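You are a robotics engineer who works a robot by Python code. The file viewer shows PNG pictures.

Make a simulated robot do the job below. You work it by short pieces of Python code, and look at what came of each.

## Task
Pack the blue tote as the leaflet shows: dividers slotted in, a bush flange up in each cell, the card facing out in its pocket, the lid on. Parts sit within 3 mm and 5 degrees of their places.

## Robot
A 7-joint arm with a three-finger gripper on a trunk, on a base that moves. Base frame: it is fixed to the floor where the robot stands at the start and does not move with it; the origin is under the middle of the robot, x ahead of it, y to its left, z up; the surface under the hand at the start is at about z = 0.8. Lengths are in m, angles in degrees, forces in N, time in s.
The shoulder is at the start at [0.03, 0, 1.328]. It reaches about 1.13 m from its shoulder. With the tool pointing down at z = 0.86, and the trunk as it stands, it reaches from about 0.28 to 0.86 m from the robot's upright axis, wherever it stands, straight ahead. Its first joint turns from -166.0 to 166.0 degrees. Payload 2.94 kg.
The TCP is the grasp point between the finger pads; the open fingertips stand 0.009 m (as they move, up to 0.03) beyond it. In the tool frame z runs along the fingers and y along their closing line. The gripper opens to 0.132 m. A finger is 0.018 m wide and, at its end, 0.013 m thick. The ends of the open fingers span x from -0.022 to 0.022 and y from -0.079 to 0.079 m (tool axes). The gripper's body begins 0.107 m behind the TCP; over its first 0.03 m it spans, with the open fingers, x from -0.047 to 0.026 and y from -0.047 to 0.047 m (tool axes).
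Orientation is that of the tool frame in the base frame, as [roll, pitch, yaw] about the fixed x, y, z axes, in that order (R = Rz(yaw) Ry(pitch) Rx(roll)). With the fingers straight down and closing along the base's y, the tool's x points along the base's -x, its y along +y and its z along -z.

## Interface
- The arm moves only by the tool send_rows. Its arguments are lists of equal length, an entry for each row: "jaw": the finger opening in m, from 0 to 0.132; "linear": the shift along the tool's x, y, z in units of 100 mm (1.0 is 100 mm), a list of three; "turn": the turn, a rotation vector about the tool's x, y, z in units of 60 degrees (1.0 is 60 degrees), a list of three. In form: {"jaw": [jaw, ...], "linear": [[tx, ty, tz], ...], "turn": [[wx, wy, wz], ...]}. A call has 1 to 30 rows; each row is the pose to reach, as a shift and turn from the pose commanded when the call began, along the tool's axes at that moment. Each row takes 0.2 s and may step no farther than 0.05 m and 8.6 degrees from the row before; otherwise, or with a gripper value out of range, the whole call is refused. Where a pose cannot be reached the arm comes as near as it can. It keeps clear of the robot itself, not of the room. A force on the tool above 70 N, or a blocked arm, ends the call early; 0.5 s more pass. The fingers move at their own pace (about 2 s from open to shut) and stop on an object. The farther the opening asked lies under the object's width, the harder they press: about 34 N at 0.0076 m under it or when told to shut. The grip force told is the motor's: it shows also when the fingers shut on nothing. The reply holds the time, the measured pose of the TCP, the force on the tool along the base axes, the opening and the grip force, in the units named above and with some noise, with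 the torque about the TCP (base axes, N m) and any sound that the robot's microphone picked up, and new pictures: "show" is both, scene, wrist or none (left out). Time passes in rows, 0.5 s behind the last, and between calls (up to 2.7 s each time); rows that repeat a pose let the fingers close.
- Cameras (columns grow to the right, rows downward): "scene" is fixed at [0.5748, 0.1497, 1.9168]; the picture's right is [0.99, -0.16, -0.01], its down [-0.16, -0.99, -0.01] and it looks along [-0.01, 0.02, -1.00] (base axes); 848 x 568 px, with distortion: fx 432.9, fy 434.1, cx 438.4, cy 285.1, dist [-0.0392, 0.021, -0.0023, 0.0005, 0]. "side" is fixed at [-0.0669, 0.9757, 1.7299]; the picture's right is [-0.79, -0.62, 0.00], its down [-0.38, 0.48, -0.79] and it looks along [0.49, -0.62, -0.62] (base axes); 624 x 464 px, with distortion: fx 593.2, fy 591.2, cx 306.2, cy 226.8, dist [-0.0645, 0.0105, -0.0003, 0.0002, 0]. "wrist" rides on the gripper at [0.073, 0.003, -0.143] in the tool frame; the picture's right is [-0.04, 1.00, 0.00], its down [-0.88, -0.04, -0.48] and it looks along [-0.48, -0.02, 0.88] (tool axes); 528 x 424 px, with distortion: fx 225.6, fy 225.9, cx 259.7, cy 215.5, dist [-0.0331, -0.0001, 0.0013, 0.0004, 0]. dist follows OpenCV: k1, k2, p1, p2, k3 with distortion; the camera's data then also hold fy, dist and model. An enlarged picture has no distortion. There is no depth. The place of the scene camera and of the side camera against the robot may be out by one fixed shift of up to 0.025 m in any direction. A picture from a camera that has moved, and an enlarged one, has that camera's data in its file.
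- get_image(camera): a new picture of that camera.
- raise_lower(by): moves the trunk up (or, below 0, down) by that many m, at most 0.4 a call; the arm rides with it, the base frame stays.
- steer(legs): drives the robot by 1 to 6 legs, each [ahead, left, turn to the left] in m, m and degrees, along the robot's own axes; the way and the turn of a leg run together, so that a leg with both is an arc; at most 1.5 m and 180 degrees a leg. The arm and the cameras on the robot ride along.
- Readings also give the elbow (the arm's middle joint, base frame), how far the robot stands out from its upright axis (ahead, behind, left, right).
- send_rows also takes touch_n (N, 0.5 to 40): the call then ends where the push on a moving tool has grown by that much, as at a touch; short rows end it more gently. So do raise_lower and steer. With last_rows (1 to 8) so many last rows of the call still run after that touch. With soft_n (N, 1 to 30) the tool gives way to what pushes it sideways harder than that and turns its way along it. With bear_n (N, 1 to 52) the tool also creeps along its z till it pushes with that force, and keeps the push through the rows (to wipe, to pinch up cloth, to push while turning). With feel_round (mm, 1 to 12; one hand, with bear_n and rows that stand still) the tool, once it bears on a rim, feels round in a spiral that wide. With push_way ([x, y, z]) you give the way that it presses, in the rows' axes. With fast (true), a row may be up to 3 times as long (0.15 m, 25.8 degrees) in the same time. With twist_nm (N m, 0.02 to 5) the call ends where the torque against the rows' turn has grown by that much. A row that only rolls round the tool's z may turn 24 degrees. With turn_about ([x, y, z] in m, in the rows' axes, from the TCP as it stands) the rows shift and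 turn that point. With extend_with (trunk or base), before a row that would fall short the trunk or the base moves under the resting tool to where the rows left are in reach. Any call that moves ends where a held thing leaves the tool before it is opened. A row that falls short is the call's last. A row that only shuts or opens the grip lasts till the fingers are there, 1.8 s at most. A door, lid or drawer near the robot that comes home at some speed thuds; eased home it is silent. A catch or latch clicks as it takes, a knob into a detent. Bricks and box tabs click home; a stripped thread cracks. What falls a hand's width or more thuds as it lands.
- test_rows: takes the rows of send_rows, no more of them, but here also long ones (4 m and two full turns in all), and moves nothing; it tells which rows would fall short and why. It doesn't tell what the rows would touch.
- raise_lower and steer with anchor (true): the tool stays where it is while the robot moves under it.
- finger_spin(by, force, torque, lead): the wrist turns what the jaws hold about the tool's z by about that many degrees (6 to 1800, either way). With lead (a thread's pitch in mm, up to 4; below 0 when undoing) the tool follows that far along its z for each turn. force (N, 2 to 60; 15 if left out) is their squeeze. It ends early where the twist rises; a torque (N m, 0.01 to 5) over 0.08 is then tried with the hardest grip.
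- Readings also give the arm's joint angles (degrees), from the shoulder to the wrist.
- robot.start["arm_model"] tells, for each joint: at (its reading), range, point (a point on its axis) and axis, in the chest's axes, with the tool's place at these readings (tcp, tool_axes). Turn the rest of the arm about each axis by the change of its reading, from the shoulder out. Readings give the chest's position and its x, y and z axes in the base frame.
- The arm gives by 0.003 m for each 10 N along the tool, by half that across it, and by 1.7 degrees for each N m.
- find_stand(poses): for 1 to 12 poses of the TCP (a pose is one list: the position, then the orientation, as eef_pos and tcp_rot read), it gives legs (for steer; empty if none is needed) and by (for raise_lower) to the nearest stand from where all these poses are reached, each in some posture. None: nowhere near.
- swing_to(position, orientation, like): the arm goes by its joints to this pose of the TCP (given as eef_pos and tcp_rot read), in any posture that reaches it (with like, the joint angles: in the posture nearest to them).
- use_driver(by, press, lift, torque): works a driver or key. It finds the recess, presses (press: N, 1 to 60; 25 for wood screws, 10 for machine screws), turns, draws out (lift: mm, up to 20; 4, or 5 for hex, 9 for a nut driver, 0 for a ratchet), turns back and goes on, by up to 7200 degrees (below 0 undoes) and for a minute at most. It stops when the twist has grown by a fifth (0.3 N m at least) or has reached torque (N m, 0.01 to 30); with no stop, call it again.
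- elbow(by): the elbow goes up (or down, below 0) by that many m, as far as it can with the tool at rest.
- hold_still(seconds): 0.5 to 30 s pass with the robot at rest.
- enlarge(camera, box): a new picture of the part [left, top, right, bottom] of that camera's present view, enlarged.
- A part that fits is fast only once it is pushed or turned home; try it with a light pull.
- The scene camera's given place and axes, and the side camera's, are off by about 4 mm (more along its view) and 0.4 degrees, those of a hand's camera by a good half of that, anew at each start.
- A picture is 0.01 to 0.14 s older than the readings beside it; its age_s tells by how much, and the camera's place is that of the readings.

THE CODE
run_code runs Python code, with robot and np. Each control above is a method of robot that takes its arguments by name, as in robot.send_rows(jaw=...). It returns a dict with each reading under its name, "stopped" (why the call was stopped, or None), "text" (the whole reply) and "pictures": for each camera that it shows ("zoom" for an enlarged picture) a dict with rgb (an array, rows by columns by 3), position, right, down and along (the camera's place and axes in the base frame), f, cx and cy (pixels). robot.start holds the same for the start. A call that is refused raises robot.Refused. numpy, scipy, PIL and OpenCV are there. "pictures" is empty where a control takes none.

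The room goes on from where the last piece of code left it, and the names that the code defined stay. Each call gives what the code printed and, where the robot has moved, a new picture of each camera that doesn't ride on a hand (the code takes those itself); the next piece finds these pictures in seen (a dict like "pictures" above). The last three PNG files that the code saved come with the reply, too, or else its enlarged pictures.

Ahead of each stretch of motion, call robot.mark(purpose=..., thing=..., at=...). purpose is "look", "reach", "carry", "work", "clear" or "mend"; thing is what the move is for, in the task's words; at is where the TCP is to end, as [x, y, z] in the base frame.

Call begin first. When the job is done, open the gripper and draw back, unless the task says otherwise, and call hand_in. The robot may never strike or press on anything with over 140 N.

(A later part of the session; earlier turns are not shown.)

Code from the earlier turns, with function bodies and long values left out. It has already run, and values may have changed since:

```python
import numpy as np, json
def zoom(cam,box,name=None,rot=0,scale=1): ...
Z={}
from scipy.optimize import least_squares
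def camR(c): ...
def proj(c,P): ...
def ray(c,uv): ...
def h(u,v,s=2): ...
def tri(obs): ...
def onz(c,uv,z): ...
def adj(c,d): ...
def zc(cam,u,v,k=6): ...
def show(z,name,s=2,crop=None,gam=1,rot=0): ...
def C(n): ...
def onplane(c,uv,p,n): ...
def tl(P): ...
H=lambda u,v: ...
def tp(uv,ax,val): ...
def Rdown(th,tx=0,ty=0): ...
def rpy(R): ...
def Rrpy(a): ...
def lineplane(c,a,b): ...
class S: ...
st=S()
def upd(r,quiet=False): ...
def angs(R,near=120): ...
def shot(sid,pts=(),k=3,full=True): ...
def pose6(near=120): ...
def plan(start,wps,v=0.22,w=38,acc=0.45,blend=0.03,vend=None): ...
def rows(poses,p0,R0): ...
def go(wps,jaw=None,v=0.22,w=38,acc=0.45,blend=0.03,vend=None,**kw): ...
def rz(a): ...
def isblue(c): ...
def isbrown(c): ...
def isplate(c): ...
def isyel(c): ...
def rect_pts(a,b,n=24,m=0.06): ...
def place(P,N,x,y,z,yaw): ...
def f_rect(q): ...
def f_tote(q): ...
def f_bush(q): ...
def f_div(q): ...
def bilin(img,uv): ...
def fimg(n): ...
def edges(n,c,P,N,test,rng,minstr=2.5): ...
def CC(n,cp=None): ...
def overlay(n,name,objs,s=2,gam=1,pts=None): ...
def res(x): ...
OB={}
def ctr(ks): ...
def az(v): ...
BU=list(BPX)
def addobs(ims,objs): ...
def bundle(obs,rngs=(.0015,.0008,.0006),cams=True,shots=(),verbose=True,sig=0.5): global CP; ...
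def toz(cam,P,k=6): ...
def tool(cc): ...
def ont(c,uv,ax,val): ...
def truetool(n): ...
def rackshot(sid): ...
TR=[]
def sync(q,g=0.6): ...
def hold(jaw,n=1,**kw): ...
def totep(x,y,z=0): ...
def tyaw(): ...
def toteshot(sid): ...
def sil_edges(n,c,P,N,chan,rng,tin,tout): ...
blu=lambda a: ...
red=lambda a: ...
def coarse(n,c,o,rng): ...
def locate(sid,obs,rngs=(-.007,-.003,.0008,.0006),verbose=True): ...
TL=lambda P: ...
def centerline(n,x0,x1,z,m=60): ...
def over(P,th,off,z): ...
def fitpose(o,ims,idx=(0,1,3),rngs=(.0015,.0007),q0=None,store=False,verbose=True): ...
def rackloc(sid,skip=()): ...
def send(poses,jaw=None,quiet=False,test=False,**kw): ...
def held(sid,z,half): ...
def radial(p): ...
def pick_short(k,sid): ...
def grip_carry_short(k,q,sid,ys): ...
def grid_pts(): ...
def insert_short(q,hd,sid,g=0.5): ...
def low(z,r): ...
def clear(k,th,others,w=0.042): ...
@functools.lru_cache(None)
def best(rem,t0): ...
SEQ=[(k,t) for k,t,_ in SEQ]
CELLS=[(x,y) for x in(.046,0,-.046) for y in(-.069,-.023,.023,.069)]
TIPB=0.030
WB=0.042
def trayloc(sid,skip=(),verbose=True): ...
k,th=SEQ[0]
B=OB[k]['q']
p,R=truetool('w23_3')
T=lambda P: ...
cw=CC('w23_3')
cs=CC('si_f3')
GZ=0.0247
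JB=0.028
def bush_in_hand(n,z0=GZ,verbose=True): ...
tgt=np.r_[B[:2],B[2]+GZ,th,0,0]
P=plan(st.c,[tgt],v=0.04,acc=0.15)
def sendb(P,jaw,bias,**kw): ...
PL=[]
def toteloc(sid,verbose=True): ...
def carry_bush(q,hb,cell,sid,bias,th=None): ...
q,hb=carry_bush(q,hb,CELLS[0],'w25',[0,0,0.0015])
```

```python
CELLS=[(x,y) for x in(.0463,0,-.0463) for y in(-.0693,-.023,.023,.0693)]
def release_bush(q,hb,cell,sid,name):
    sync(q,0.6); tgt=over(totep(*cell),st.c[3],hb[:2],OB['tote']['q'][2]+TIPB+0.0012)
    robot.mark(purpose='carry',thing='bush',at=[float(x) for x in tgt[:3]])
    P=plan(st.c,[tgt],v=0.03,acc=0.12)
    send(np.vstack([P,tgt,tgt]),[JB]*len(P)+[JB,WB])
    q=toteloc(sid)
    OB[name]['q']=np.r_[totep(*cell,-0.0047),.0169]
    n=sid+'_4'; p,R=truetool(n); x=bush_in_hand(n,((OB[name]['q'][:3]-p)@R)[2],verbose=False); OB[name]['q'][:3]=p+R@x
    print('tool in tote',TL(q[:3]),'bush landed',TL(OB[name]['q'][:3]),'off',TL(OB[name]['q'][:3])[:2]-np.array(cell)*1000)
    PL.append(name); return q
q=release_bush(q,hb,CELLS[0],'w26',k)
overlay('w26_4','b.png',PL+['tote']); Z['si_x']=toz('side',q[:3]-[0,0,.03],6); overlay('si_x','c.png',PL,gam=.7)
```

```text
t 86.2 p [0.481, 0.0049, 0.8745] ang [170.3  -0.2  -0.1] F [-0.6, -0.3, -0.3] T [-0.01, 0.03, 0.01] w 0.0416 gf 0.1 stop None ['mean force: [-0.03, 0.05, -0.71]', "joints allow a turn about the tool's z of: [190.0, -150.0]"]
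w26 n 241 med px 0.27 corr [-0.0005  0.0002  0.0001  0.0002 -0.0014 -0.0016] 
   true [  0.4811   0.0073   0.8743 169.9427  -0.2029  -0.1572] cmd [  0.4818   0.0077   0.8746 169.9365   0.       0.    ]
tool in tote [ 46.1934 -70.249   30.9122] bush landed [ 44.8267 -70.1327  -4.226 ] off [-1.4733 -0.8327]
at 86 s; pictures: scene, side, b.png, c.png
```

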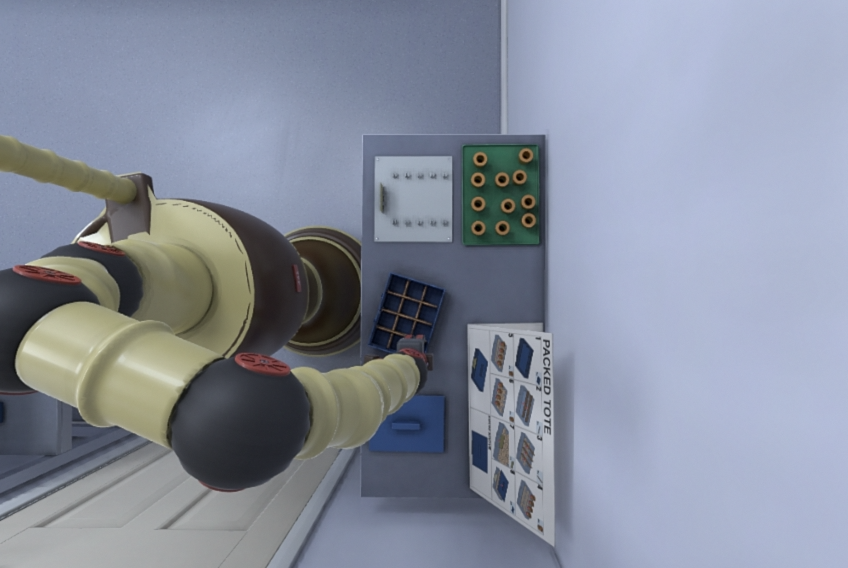

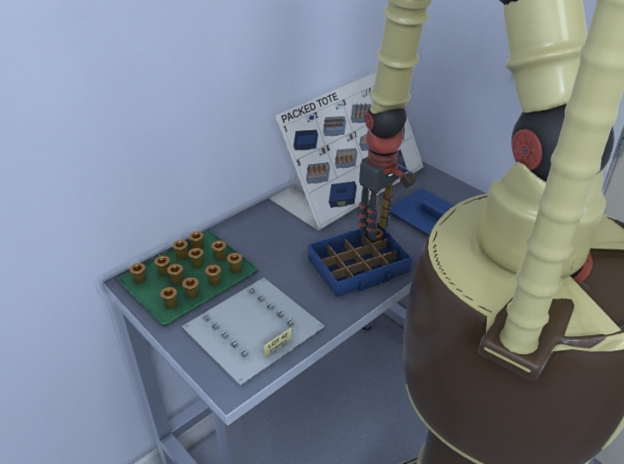

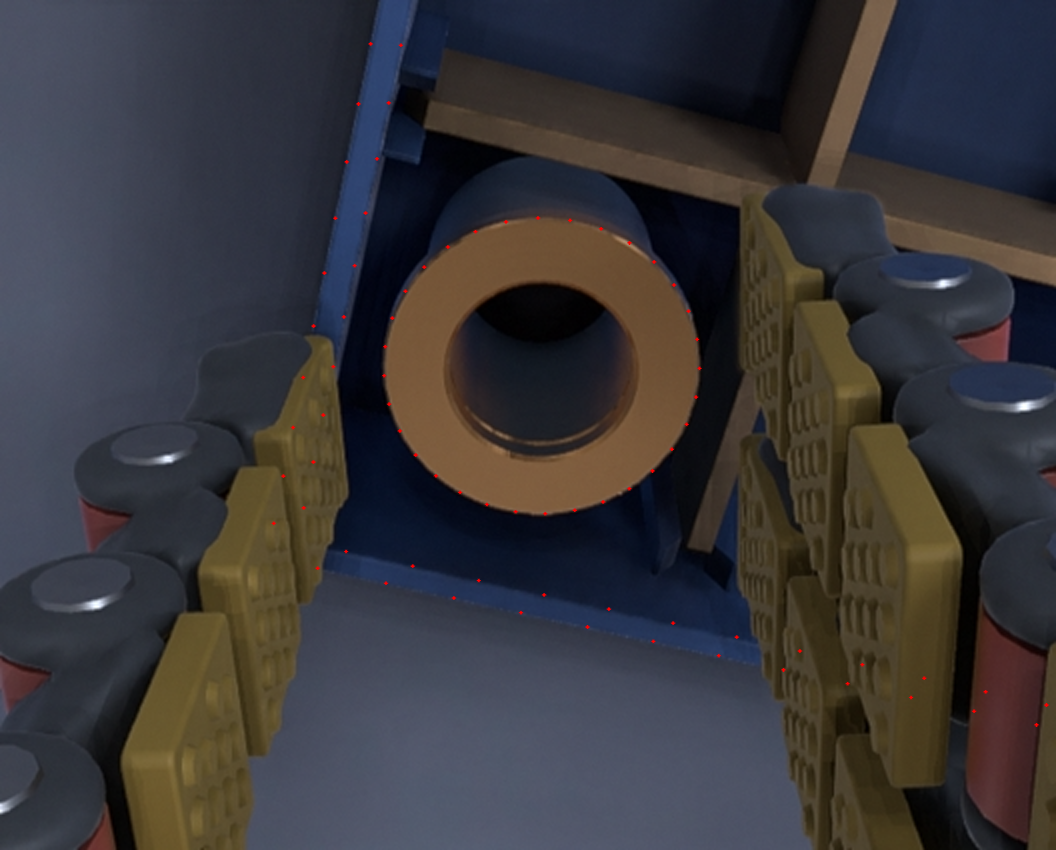

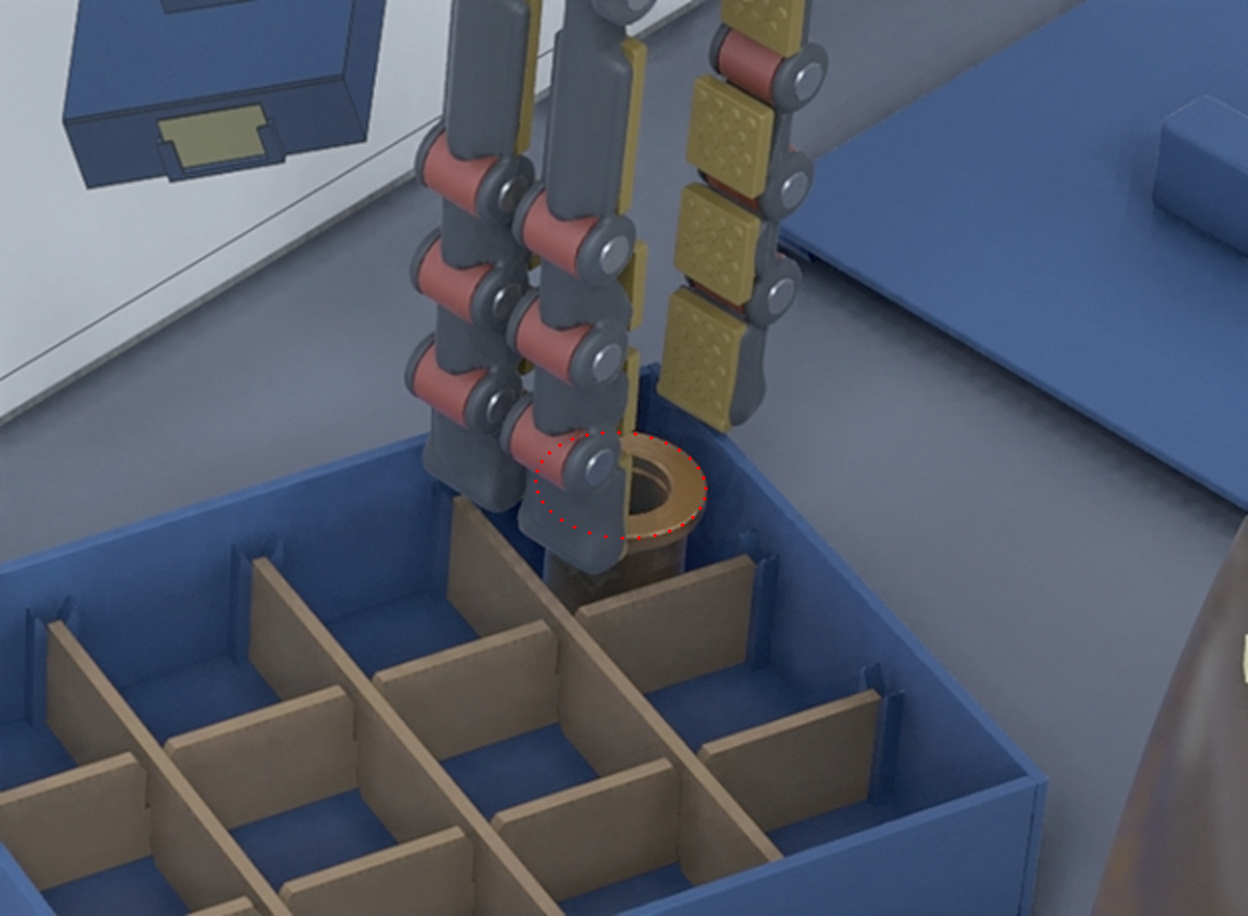

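```python
def sync(q,g=0.5,go_=0.2,gz=None):
    e=q-st.c; TR.append(np.r_[st.r['time'],e]); st.c=st.c+e*np.r_[g,g,g if gz is None else gz,go_,go_,go_]
sync(q,0.5,0.5)
def reach_bush(k,th,sid,bias):
    B=OB[k]['q']; tgt=np.r_[B[:2],B[2]+GZ,th,0,0]
    up=st.c.copy(); up[2]=0.905; mid=tgt.copy(); mid[2]=0.905
    robot.mark(purpose='reach',thing='bush',at=[float(x) for x in tgt[:3]])
    P=plan(st.c,[up,mid,tgt],blend=[(0.022,0.06),(0.06,0.022)],acc=0.35,vend=0.12,w=41)
    sendb(P,WB,bias,quiet=True)
    q=trayloc(sid,verbose=False); d=(B[:3]-q[:3])@Rdown(*q[3:])*1000; print(k,'in tool',d,'err',(q-st.c)*[1e3,1e3,1e3,1,1,1],st.r['stopped'])
    return q,d
def survey(name=None):
    Z['sc_x']=toz('scene',totep(0,0,0.0),6); Z['si_x']=toz('side',totep(0,0,0.0),5); fitpose('tote',['sc_x','si_x'],store=True)
    for o,cell in zip(PL,CELLS):
        qq=fitpose(o,['sc_x','si_x'],idx=(0,1,2),rngs=(.0015,.0007),store=True,verbose=False); l=TL(qq[:3]); off=l[:2]-np.array(cell)*1000
        print('  ',o,'off',np.round(off,2),round(float(np.linalg.norm(off)),2),'z',round(l[2],2))
    if name: overlay('sc_x',name,PL,gam=.8,pts=[totep(*c,-.0045) for c in CELLS])
k,th=SEQ[1]; q,d=reach_bush(k,th,'w27',[0,0,-0.002])
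survey('c.png'); overlay('w27_3','a.png',BU)
```

```text
b11 in tool [-1.1116  0.1669 28.2986] err [-1.1239 -0.1338  3.5983 -0.0349  0.0657 -0.0248] None
tote n 384 med 0.18 q [  0.4715   0.0908   0.8434 -26.7348   0.0718   0.0946   0.0028] delta [0.     0.     0.0011]
   b10 off [-1.62 -0.84] 1.83 z -3.98
at 91 s; pictures: scene, side, c.png, a.png
```

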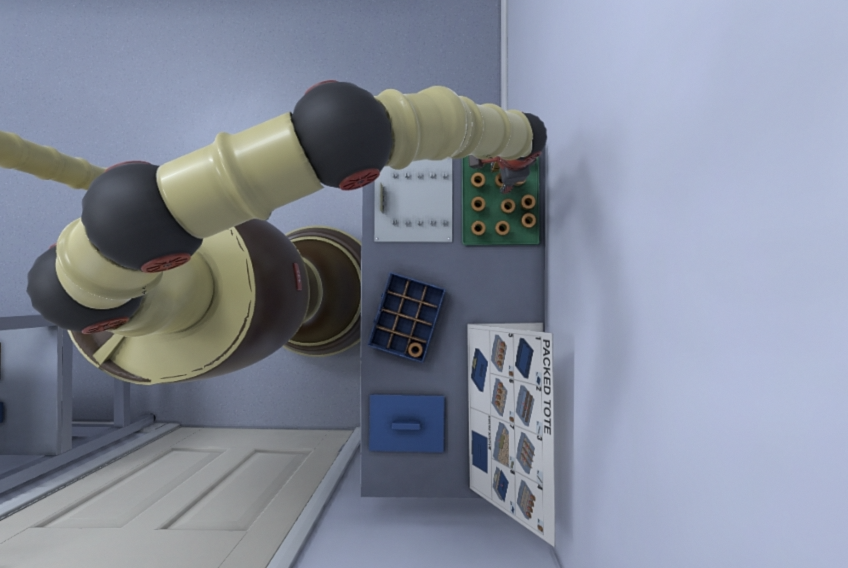

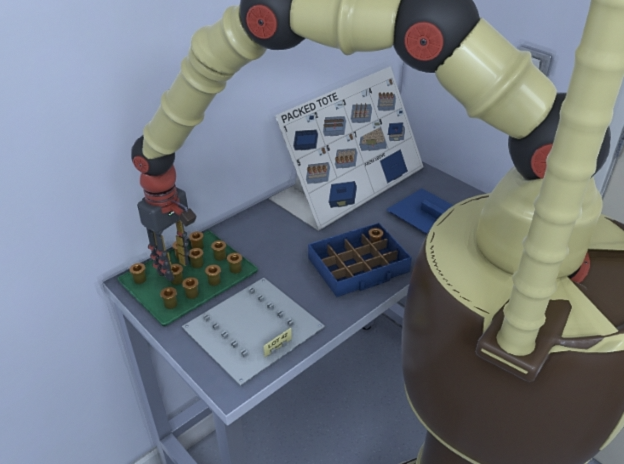

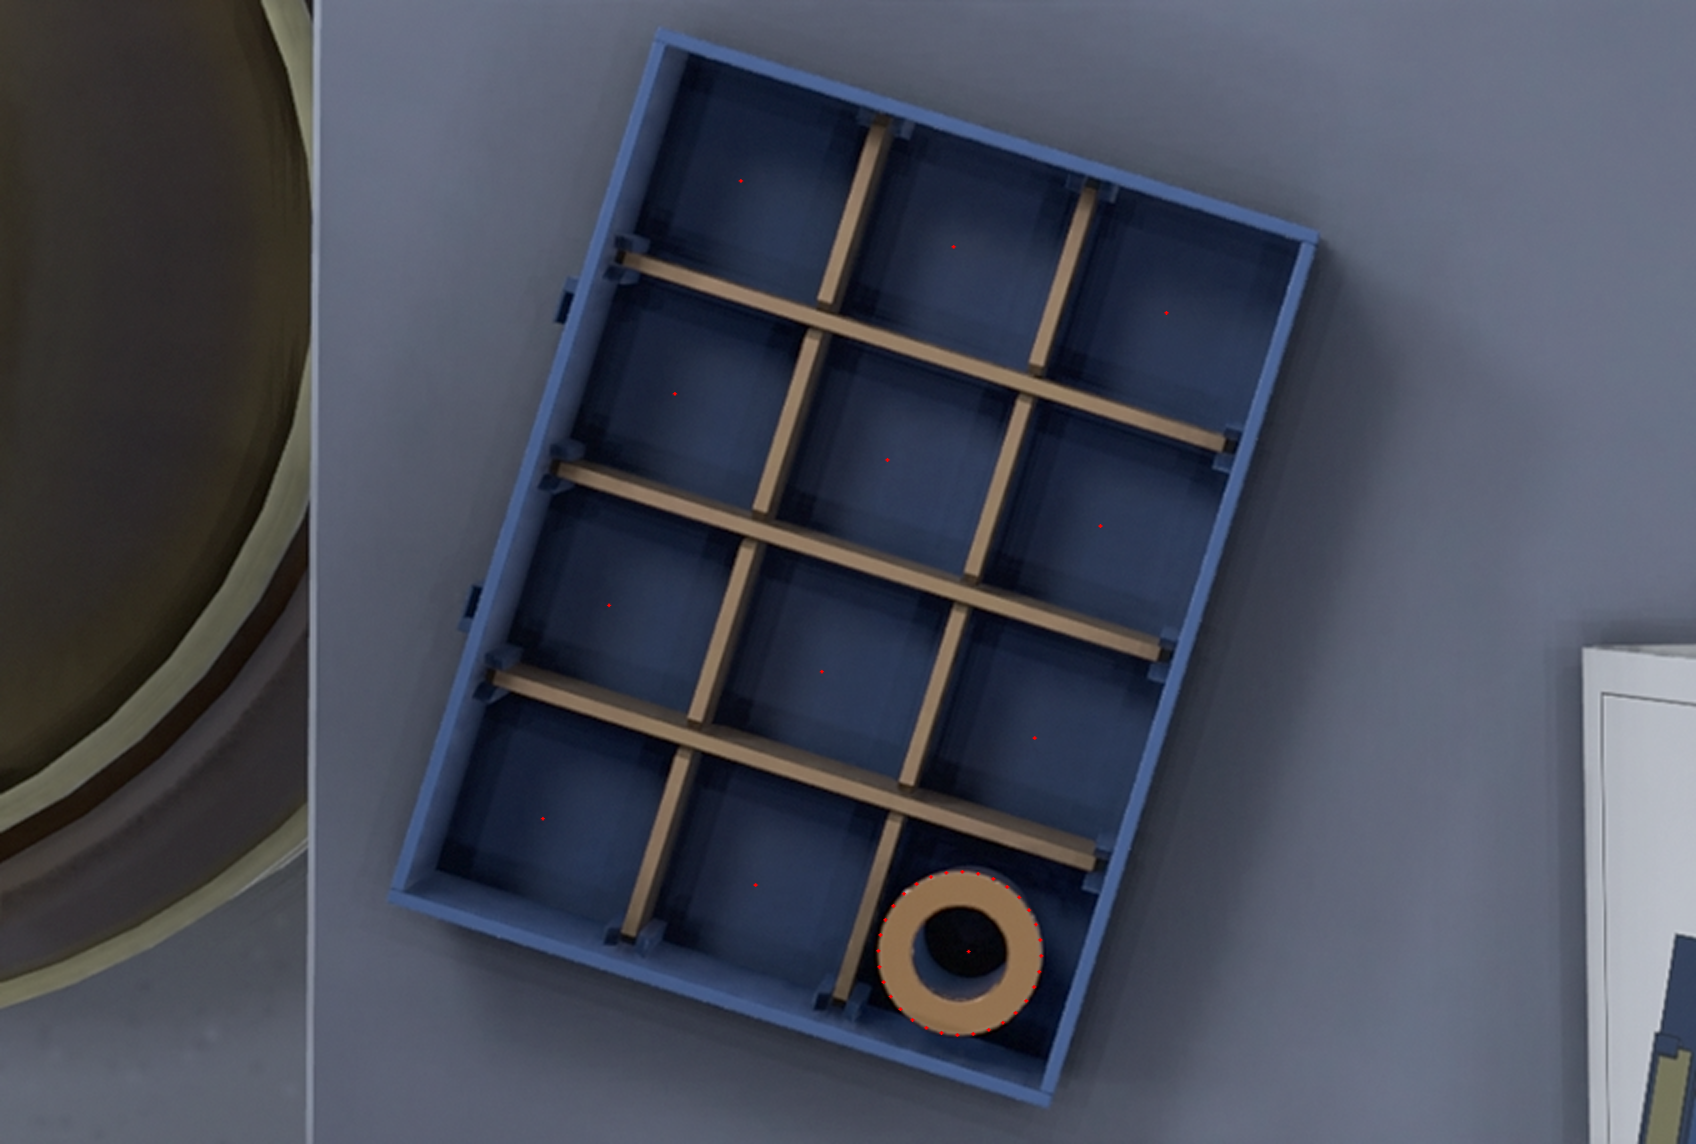

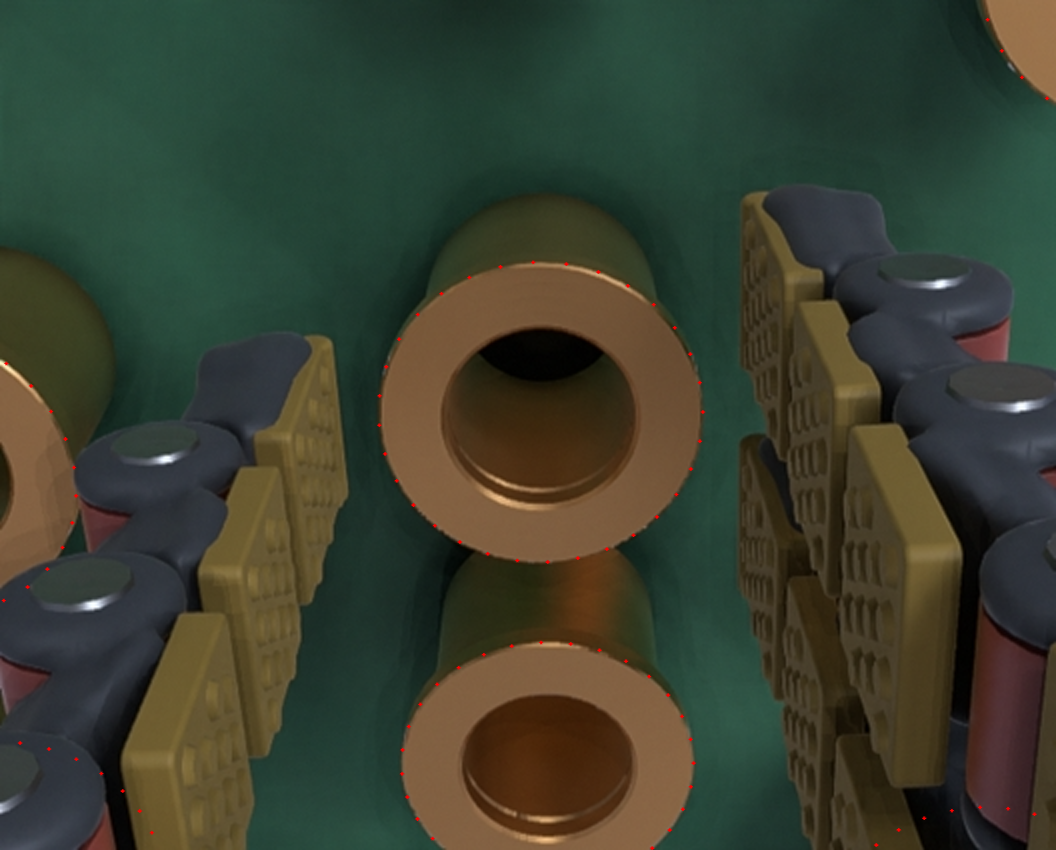

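```python
def grip_bush(k,th,q,d,sid):
    B=OB[k]['q']
    for it in range(2):
        if abs(d[0])<0.9 and abs(d[1])<1.5 and 23.2<d[2]<25.4: break
        if it and abs(d[0])<1.5 and 22<d[2]<25.6: break
        sync(q,0.6,gz=0.85); tgt=np.r_[B[:2],B[2]+GZ-0.0003,th,0,0]
        send(plan(st.c,[tgt],v=0.03,acc=0.1),WB,quiet=True)
        q=trayloc(sid+'a',verbose=False); d=(B[:3]-q[:3])@Rdown(*q[3:])*1000; print(k,'in tool',d)
    hold(JB,quiet=True)
    if st.r['grip_force']<12: hold(JB,quiet=True)
    q=trayloc(sid+'b',skip=[k],verbose=False); hb=bush_in_hand(sid+'b_3',d[2]/1000); print('w',st.r['grip_width'],'gf',st.r['grip_force'])
    assert 0.031<st.r['grip_width']<0.035 and st.r['grip_force']>12 and hb[2]<0.0262
    BU.remove(k); return q,hb
def carry_bush(q,hb,cell,sid,bias=(0,0,0),th=None):
    sync(q,0.6); th=st.c[3] if th is None else th
    hov=over(totep(*cell),th,hb[:2],OB['tote']['q'][2]+TIPB+0.005)
    up=st.c.copy(); up[2]=0.935; mid=hov.copy(); mid[2]=0.94
    robot.mark(purpose='carry',thing='bush',at=[float(x) for x in hov[:3]])
    P=plan(st.c,[up,mid,hov],blend=[(0.032,0.07),(0.07,0.028)],acc=0.35,vend=0.12,w=41)
    sendb(P,None,bias,quiet=True)
    q=toteloc(sid,verbose=False); hb=bush_in_hand(sid+'_4',hb[2]); print('bush in tote',TL(q[:3]+Rdown(*q[3:])@hb),'err',(q-st.c)*[1e3,1e3,1e3,1,1,1],st.r['stopped'])
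    return q,hb
def lower_bush(q,hb,cell,sid):
    for it in range(3):
        sync(q,0.45 if it==0 else 0.7,gz=0.7); tgt=over(totep(*cell),st.c[3],hb[:2],OB['tote']['q'][2]+TIPB+0.0012)
        robot.mark(purpose='carry',thing='bush',at=[float(x) for x in tgt[:3]])
        send(plan(st.c,[tgt],v=0.03,acc=0.1),JB,quiet=True)
        q=toteloc(sid,verbose=False); l=TL(q[:3]+Rdown(*q[3:])@hb); off=l[:2]-np.array(cell)*1000; print('before opening',l,'off',off,'F',st.r['force'])
        if np.linalg.norm(off)<1.2 and TL(q[:3])[2]<33: break
    return q
def open_bush(cell,sid,name):
    robot.mark(purpose='clear',thing='bush',at=[float(x) for x in st.c[:3]])
    hold(WB,quiet=True); q=toteloc(sid,verbose=False)
    OB[name]['q']=np.r_[totep(*cell,-0.004),.0169]
    n=sid+'_4'; p,R=truetool(n); x=bush_in_hand(n,((OB[name]['q'][:3]-p)@R)[2],verbose=False); OB[name]['q'][:3]=p+R@x
    l=TL(OB[name]['q'][:3]); off=l[:2]-np.array(cell)*1000
    print('bush landed',l,'off',off,'in tool',x*1000,[s for s in st.r['text'].split('\n') if 'sound' in s or 'heard' in s])
    PL.append(name); return q,off
q,hb=grip_bush(k,th,q,d,'w28')
q,hb=carry_bush(q,hb,CELLS[1],'w29')
q=lower_bush(q,hb,CELLS[1],'w30')
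q,off=open_bush(CELLS[1],'w31',k)
overlay('w31_4','b.png',PL+['tote']); Z['si_x']=toz('side',q[:3]-[0,0,.03],6); overlay('si_x','c.png',PL,gam=.7)
```

```text
b11 in tool [-0.3644  0.2724 24.4459]
bush in hand [-0.1725  0.2736 24.4   ] n 48 med 0.12
w 0.0332 gf 20.1
bush in hand [-0.0973  0.2941 24.1129] n 48 med 0.16
bush in tote [ 48.4862 -22.4087   8.7107] err [ 2.166  -0.5348 -2.178  -0.0398 -0.1402 -0.3027] None
before opening [ 47.3181 -22.9336   6.6779] off [1.0181 0.0664] F [0.3, 0.3, -1.0]
bush landed [ 46.9727 -22.0493  -3.9275] off [0.6727 0.9507] in tool [-0.5249  0.6717 33.6237] []
at 99 s; pictures: scene, side, b.png, c.png
```

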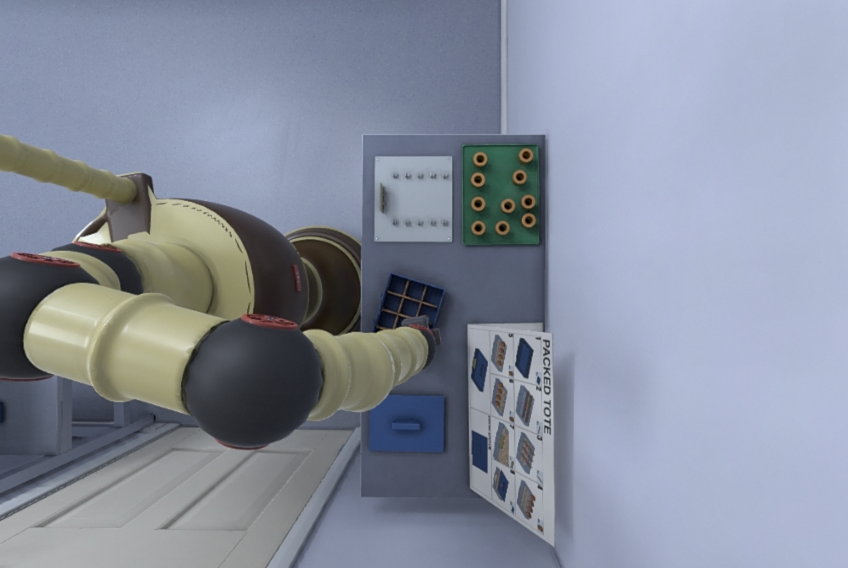

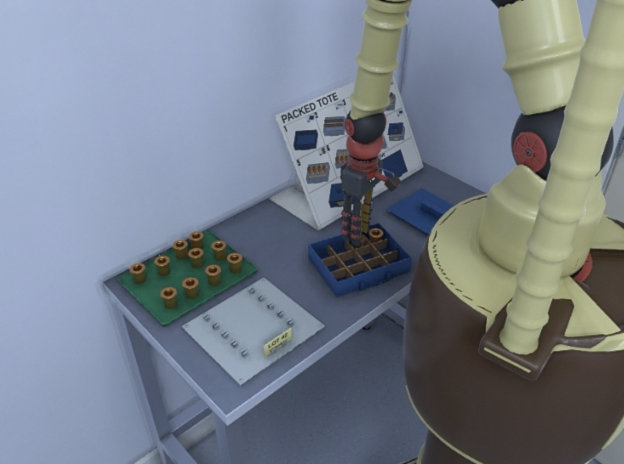

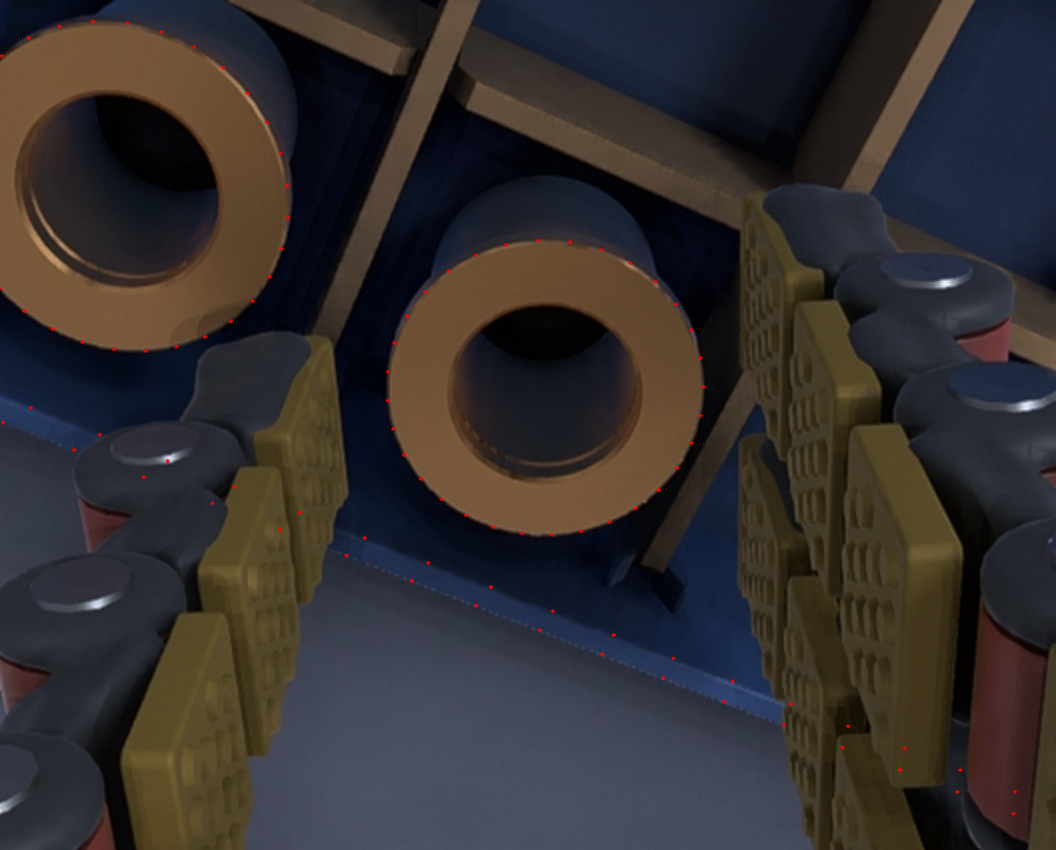

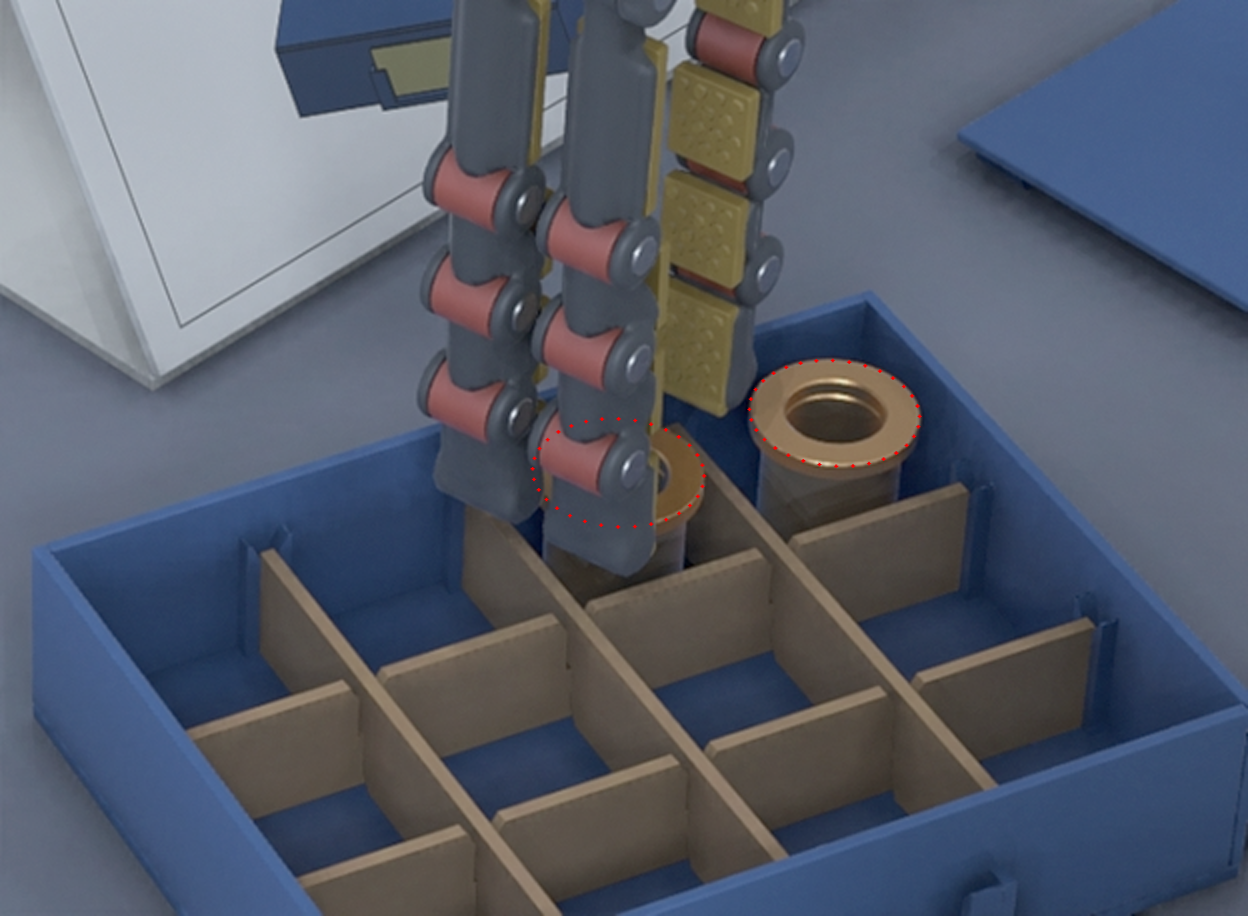

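```python
BIAS={'out':np.array([-.0008,0,.0012]),'back':np.array([.0015,-.0003,-.0015])}
def sync(q,g=0.5,go_=0.2,gz=None):
    e=q-st.c; TR.append(np.r_[st.r['time'],e]); st.c=st.c+e*np.r_[g,g,g if gz is None else gz,go_,0,0]
def lower_bush(q,hb,cell,sid):
    for it in range(3):
        sync(q,0.45 if it==0 else 0.6,gz=0.7); tgt=over(totep(*cell),st.c[3],hb[:2],OB['tote']['q'][2]+TIPB+0.0015)
        robot.mark(purpose='carry',thing='bush',at=[float(x) for x in tgt[:3]])
        send(plan(st.c,[tgt],v=0.03,acc=0.08),JB,quiet=True)
        q=toteloc(sid,verbose=False); l=TL(q[:3]+Rdown(*q[3:])@hb); off=l[:2]-np.array(cell)*1000; print('before opening',l,'off',off,'F',st.r['force'])
        if np.linalg.norm(off)<1.3 and TL(q[:3])[2]<33.5: break
    return q
def do_bush(i,q):
    k,th=SEQ[i]; cell=CELLS[i]; s=f'w{100+i}'
    sync(q,0.6); q,d=reach_bush(k,th,s+'r',BIAS['out']); BIAS['out']+=0.35*(q-st.c)[:3]
    survey()
    assert abs(d[1])<3 and abs(d[0])<3.5 and not st.r['stopped']
    q,hb=grip_bush(k,th,q,d,s+'g')
    q,hb=carry_bush(q,hb,cell,s+'c',BIAS['back']); BIAS['back']+=0.35*(q-st.c)[:3]
    assert not st.r['stopped'] and hb[2]<0.0265
    q=lower_bush(q,hb,cell,s+'l')
    q,off=open_bush(cell,s+'o',k)
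    overlay(s+'o_4','b.png',PL+['tote'],s=1.5)
    return q
q=do_bush(2,q)
```

```text
b12 in tool [ 0.4439  0.2075 26.0373] err [ 0.5248 -0.0501  1.3366  0.2613  0.1424  0.1399] None
tote n 384 med 0.16 q [  0.4715   0.0908   0.8434 -26.7344   0.0718   0.0946   0.0028] delta [-0.     -0.      0.0004]
   b10 off [-1.62 -0.84] 1.82 z -3.97
   b11 off [0.63 1.03] 1.21 z -3.92
b12 in tool [-0.9114  0.3502 25.1564]
bush in hand [-0.6039  0.1733 24.9078] n 48 med 0.11
w 0.0335 gf 19.8
bush in hand [-0.5889  0.1629 24.8166] n 48 med 0.16
bush in tote [45.7677 22.7609 10.353 ] err [-0.4343  0.1353  0.1731  0.1624  0.1676  0.3469] None
before opening [45.5415 23.6938  6.3139] off [-0.7585  0.6938] F [0.4, 1.0, -0.1]
bush landed [44.9669 25.5601 -4.3221] off [-1.3331  2.5601] in tool [-1.4204  2.2936 34.8943] []
at 111 s; pictures: scene, side, b.png
```

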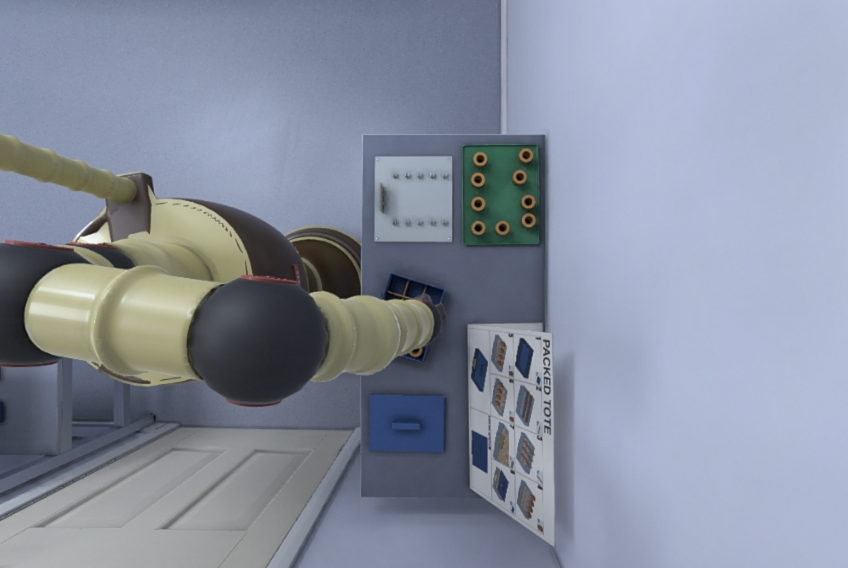

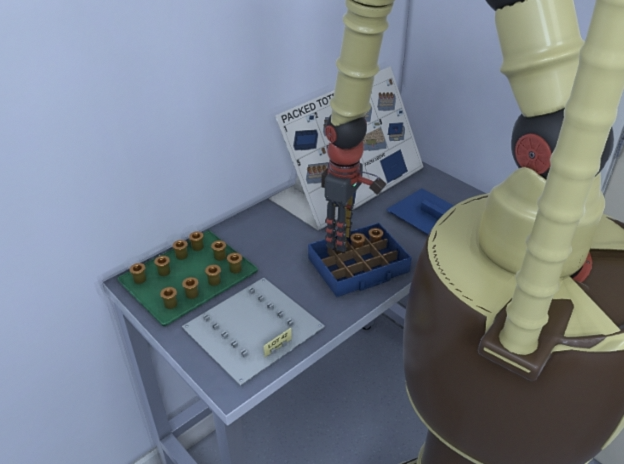

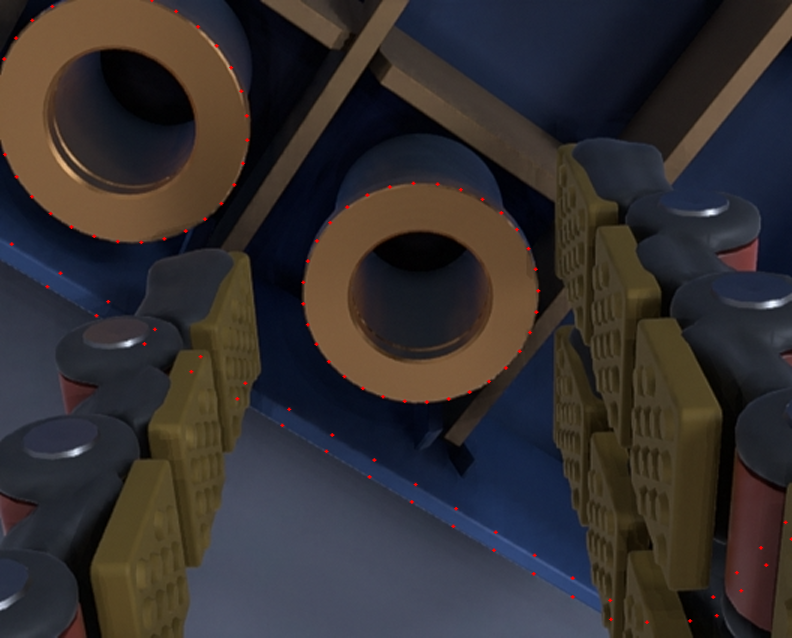

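```python
def measure_placed(sid,name,cell):
    PLs=list(PL); PL[:]=[o for o in PL if o!=name]; q=toteloc(sid,verbose=False); PL[:]=PLs
    Z['si_x']=toz('side',totep(*cell,0),6)
    qq=fitpose(name,[sid+'_4',sid+'_3','si_x'],idx=(0,1),rngs=(.0025,.001,.0006),verbose=False,q0=np.r_[OB[name]['q'][:2],OB['tote']['q'][2]-.004,.0169]); OB[name]['q']=qq
    l=TL(qq[:3]); print(name,'at',l,'off',l[:2]-np.array(cell)*1000,'tool',TL(q[:3])); return q,l[:2]-np.array(cell)*1000
q,off=measure_placed('w40','b12',CELLS[2])
overlay('w40_4','b.png',PL+['tote'],s=2); overlay('si_x','c.png',PL+['tote'],gam=.7)
```

```text
b12 at [44.853  25.4765 -4.    ] off [-1.447   2.4765] tool [45.0697 22.9504 30.584 ]
at 111 s; pictures: b.png, c.png
```

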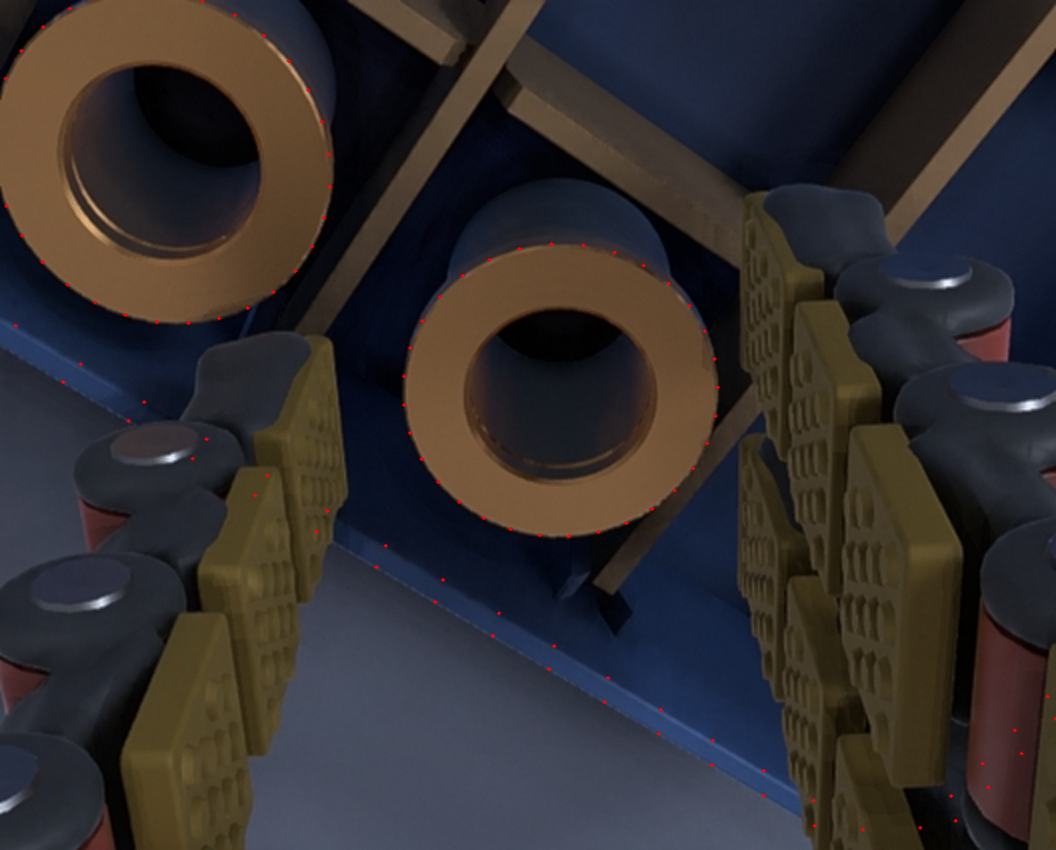

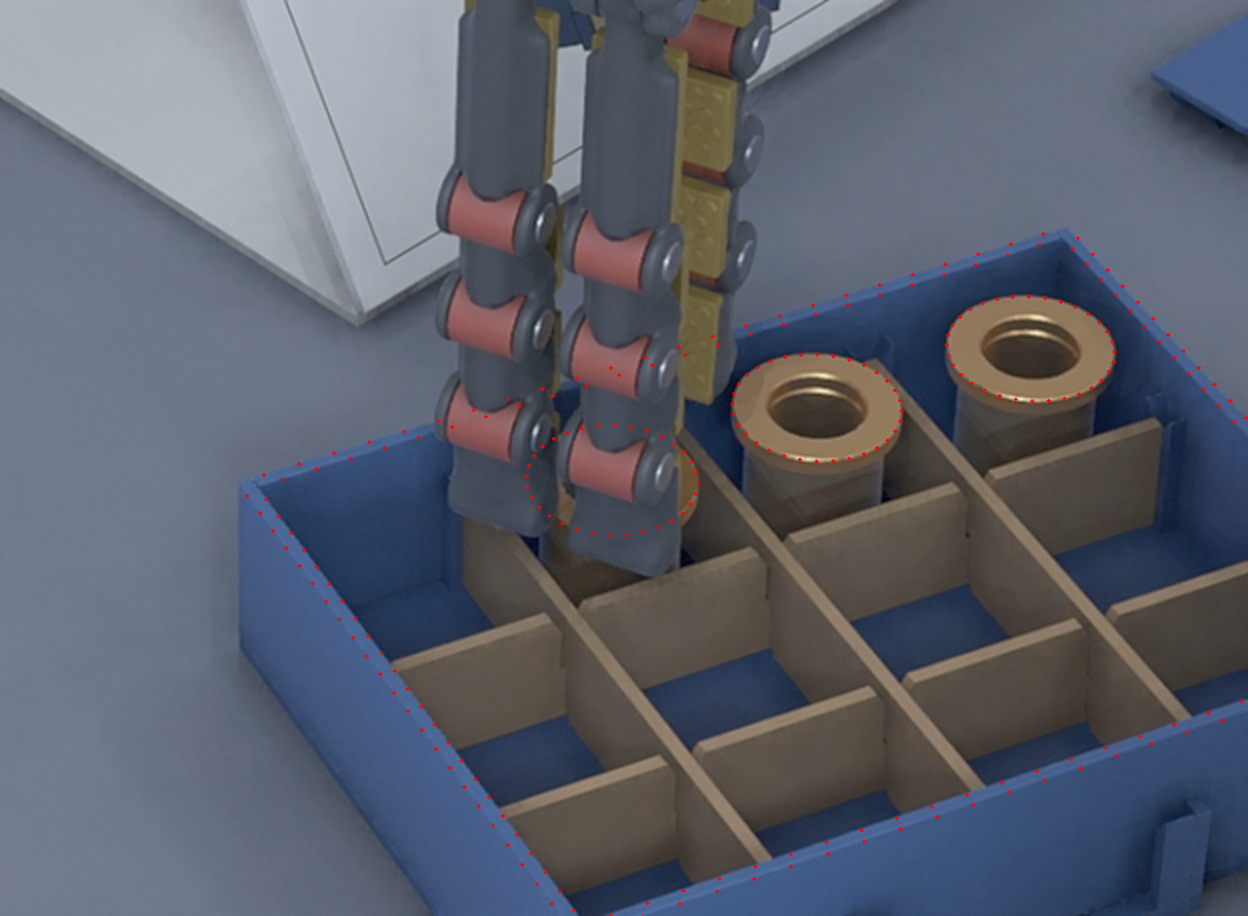

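```python
sync(q,0.6)
Bq=OB['b12']['q']; tgt=st.c.copy(); tgt[:2]=(st.c[:2]+Bq[:2])/2; tgt[2]=Bq[2]+0.0283-0.0015
robot.mark(purpose='mend',thing='bush',at=[float(x) for x in tgt[:3]])
P=plan(st.c,[tgt],v=0.012,acc=0.06)
r=send(np.vstack([st.c,P]),0.014,touch_n=3)
q,off=measure_placed('w41','b12',CELLS[2])
overlay('w41_4','b.png',PL+['tote'],s=2); overlay('si_x','c.png',PL+['tote'],gam=.7)
```

```text
t 113.4 p [0.5227, 0.0903, 0.8687] ang [190.7   0.   -0.1] F [0.1, -0.3, 2.3] T [0.04, 0.02, 0.01] w 0.0134 gf 0.0 stop stopped in row 6: the force on the tool changed by as much as was asked; the commanded pose now lies on the row's line, as far along as the tool got ["joints allow a turn about the tool's z of: [200.0, -140.0]", "stopped in row 6: the force on the tool changed by as much as was asked; the commanded pose now lies on the row's line, as far along as the tool got"]
b12 at [44.8218 25.6427 -4.    ] off [-1.4782  2.6427] tool [44.4668 23.7989 24.8289]
at 113 s; pictures: scene, side, b.png, c.png
```

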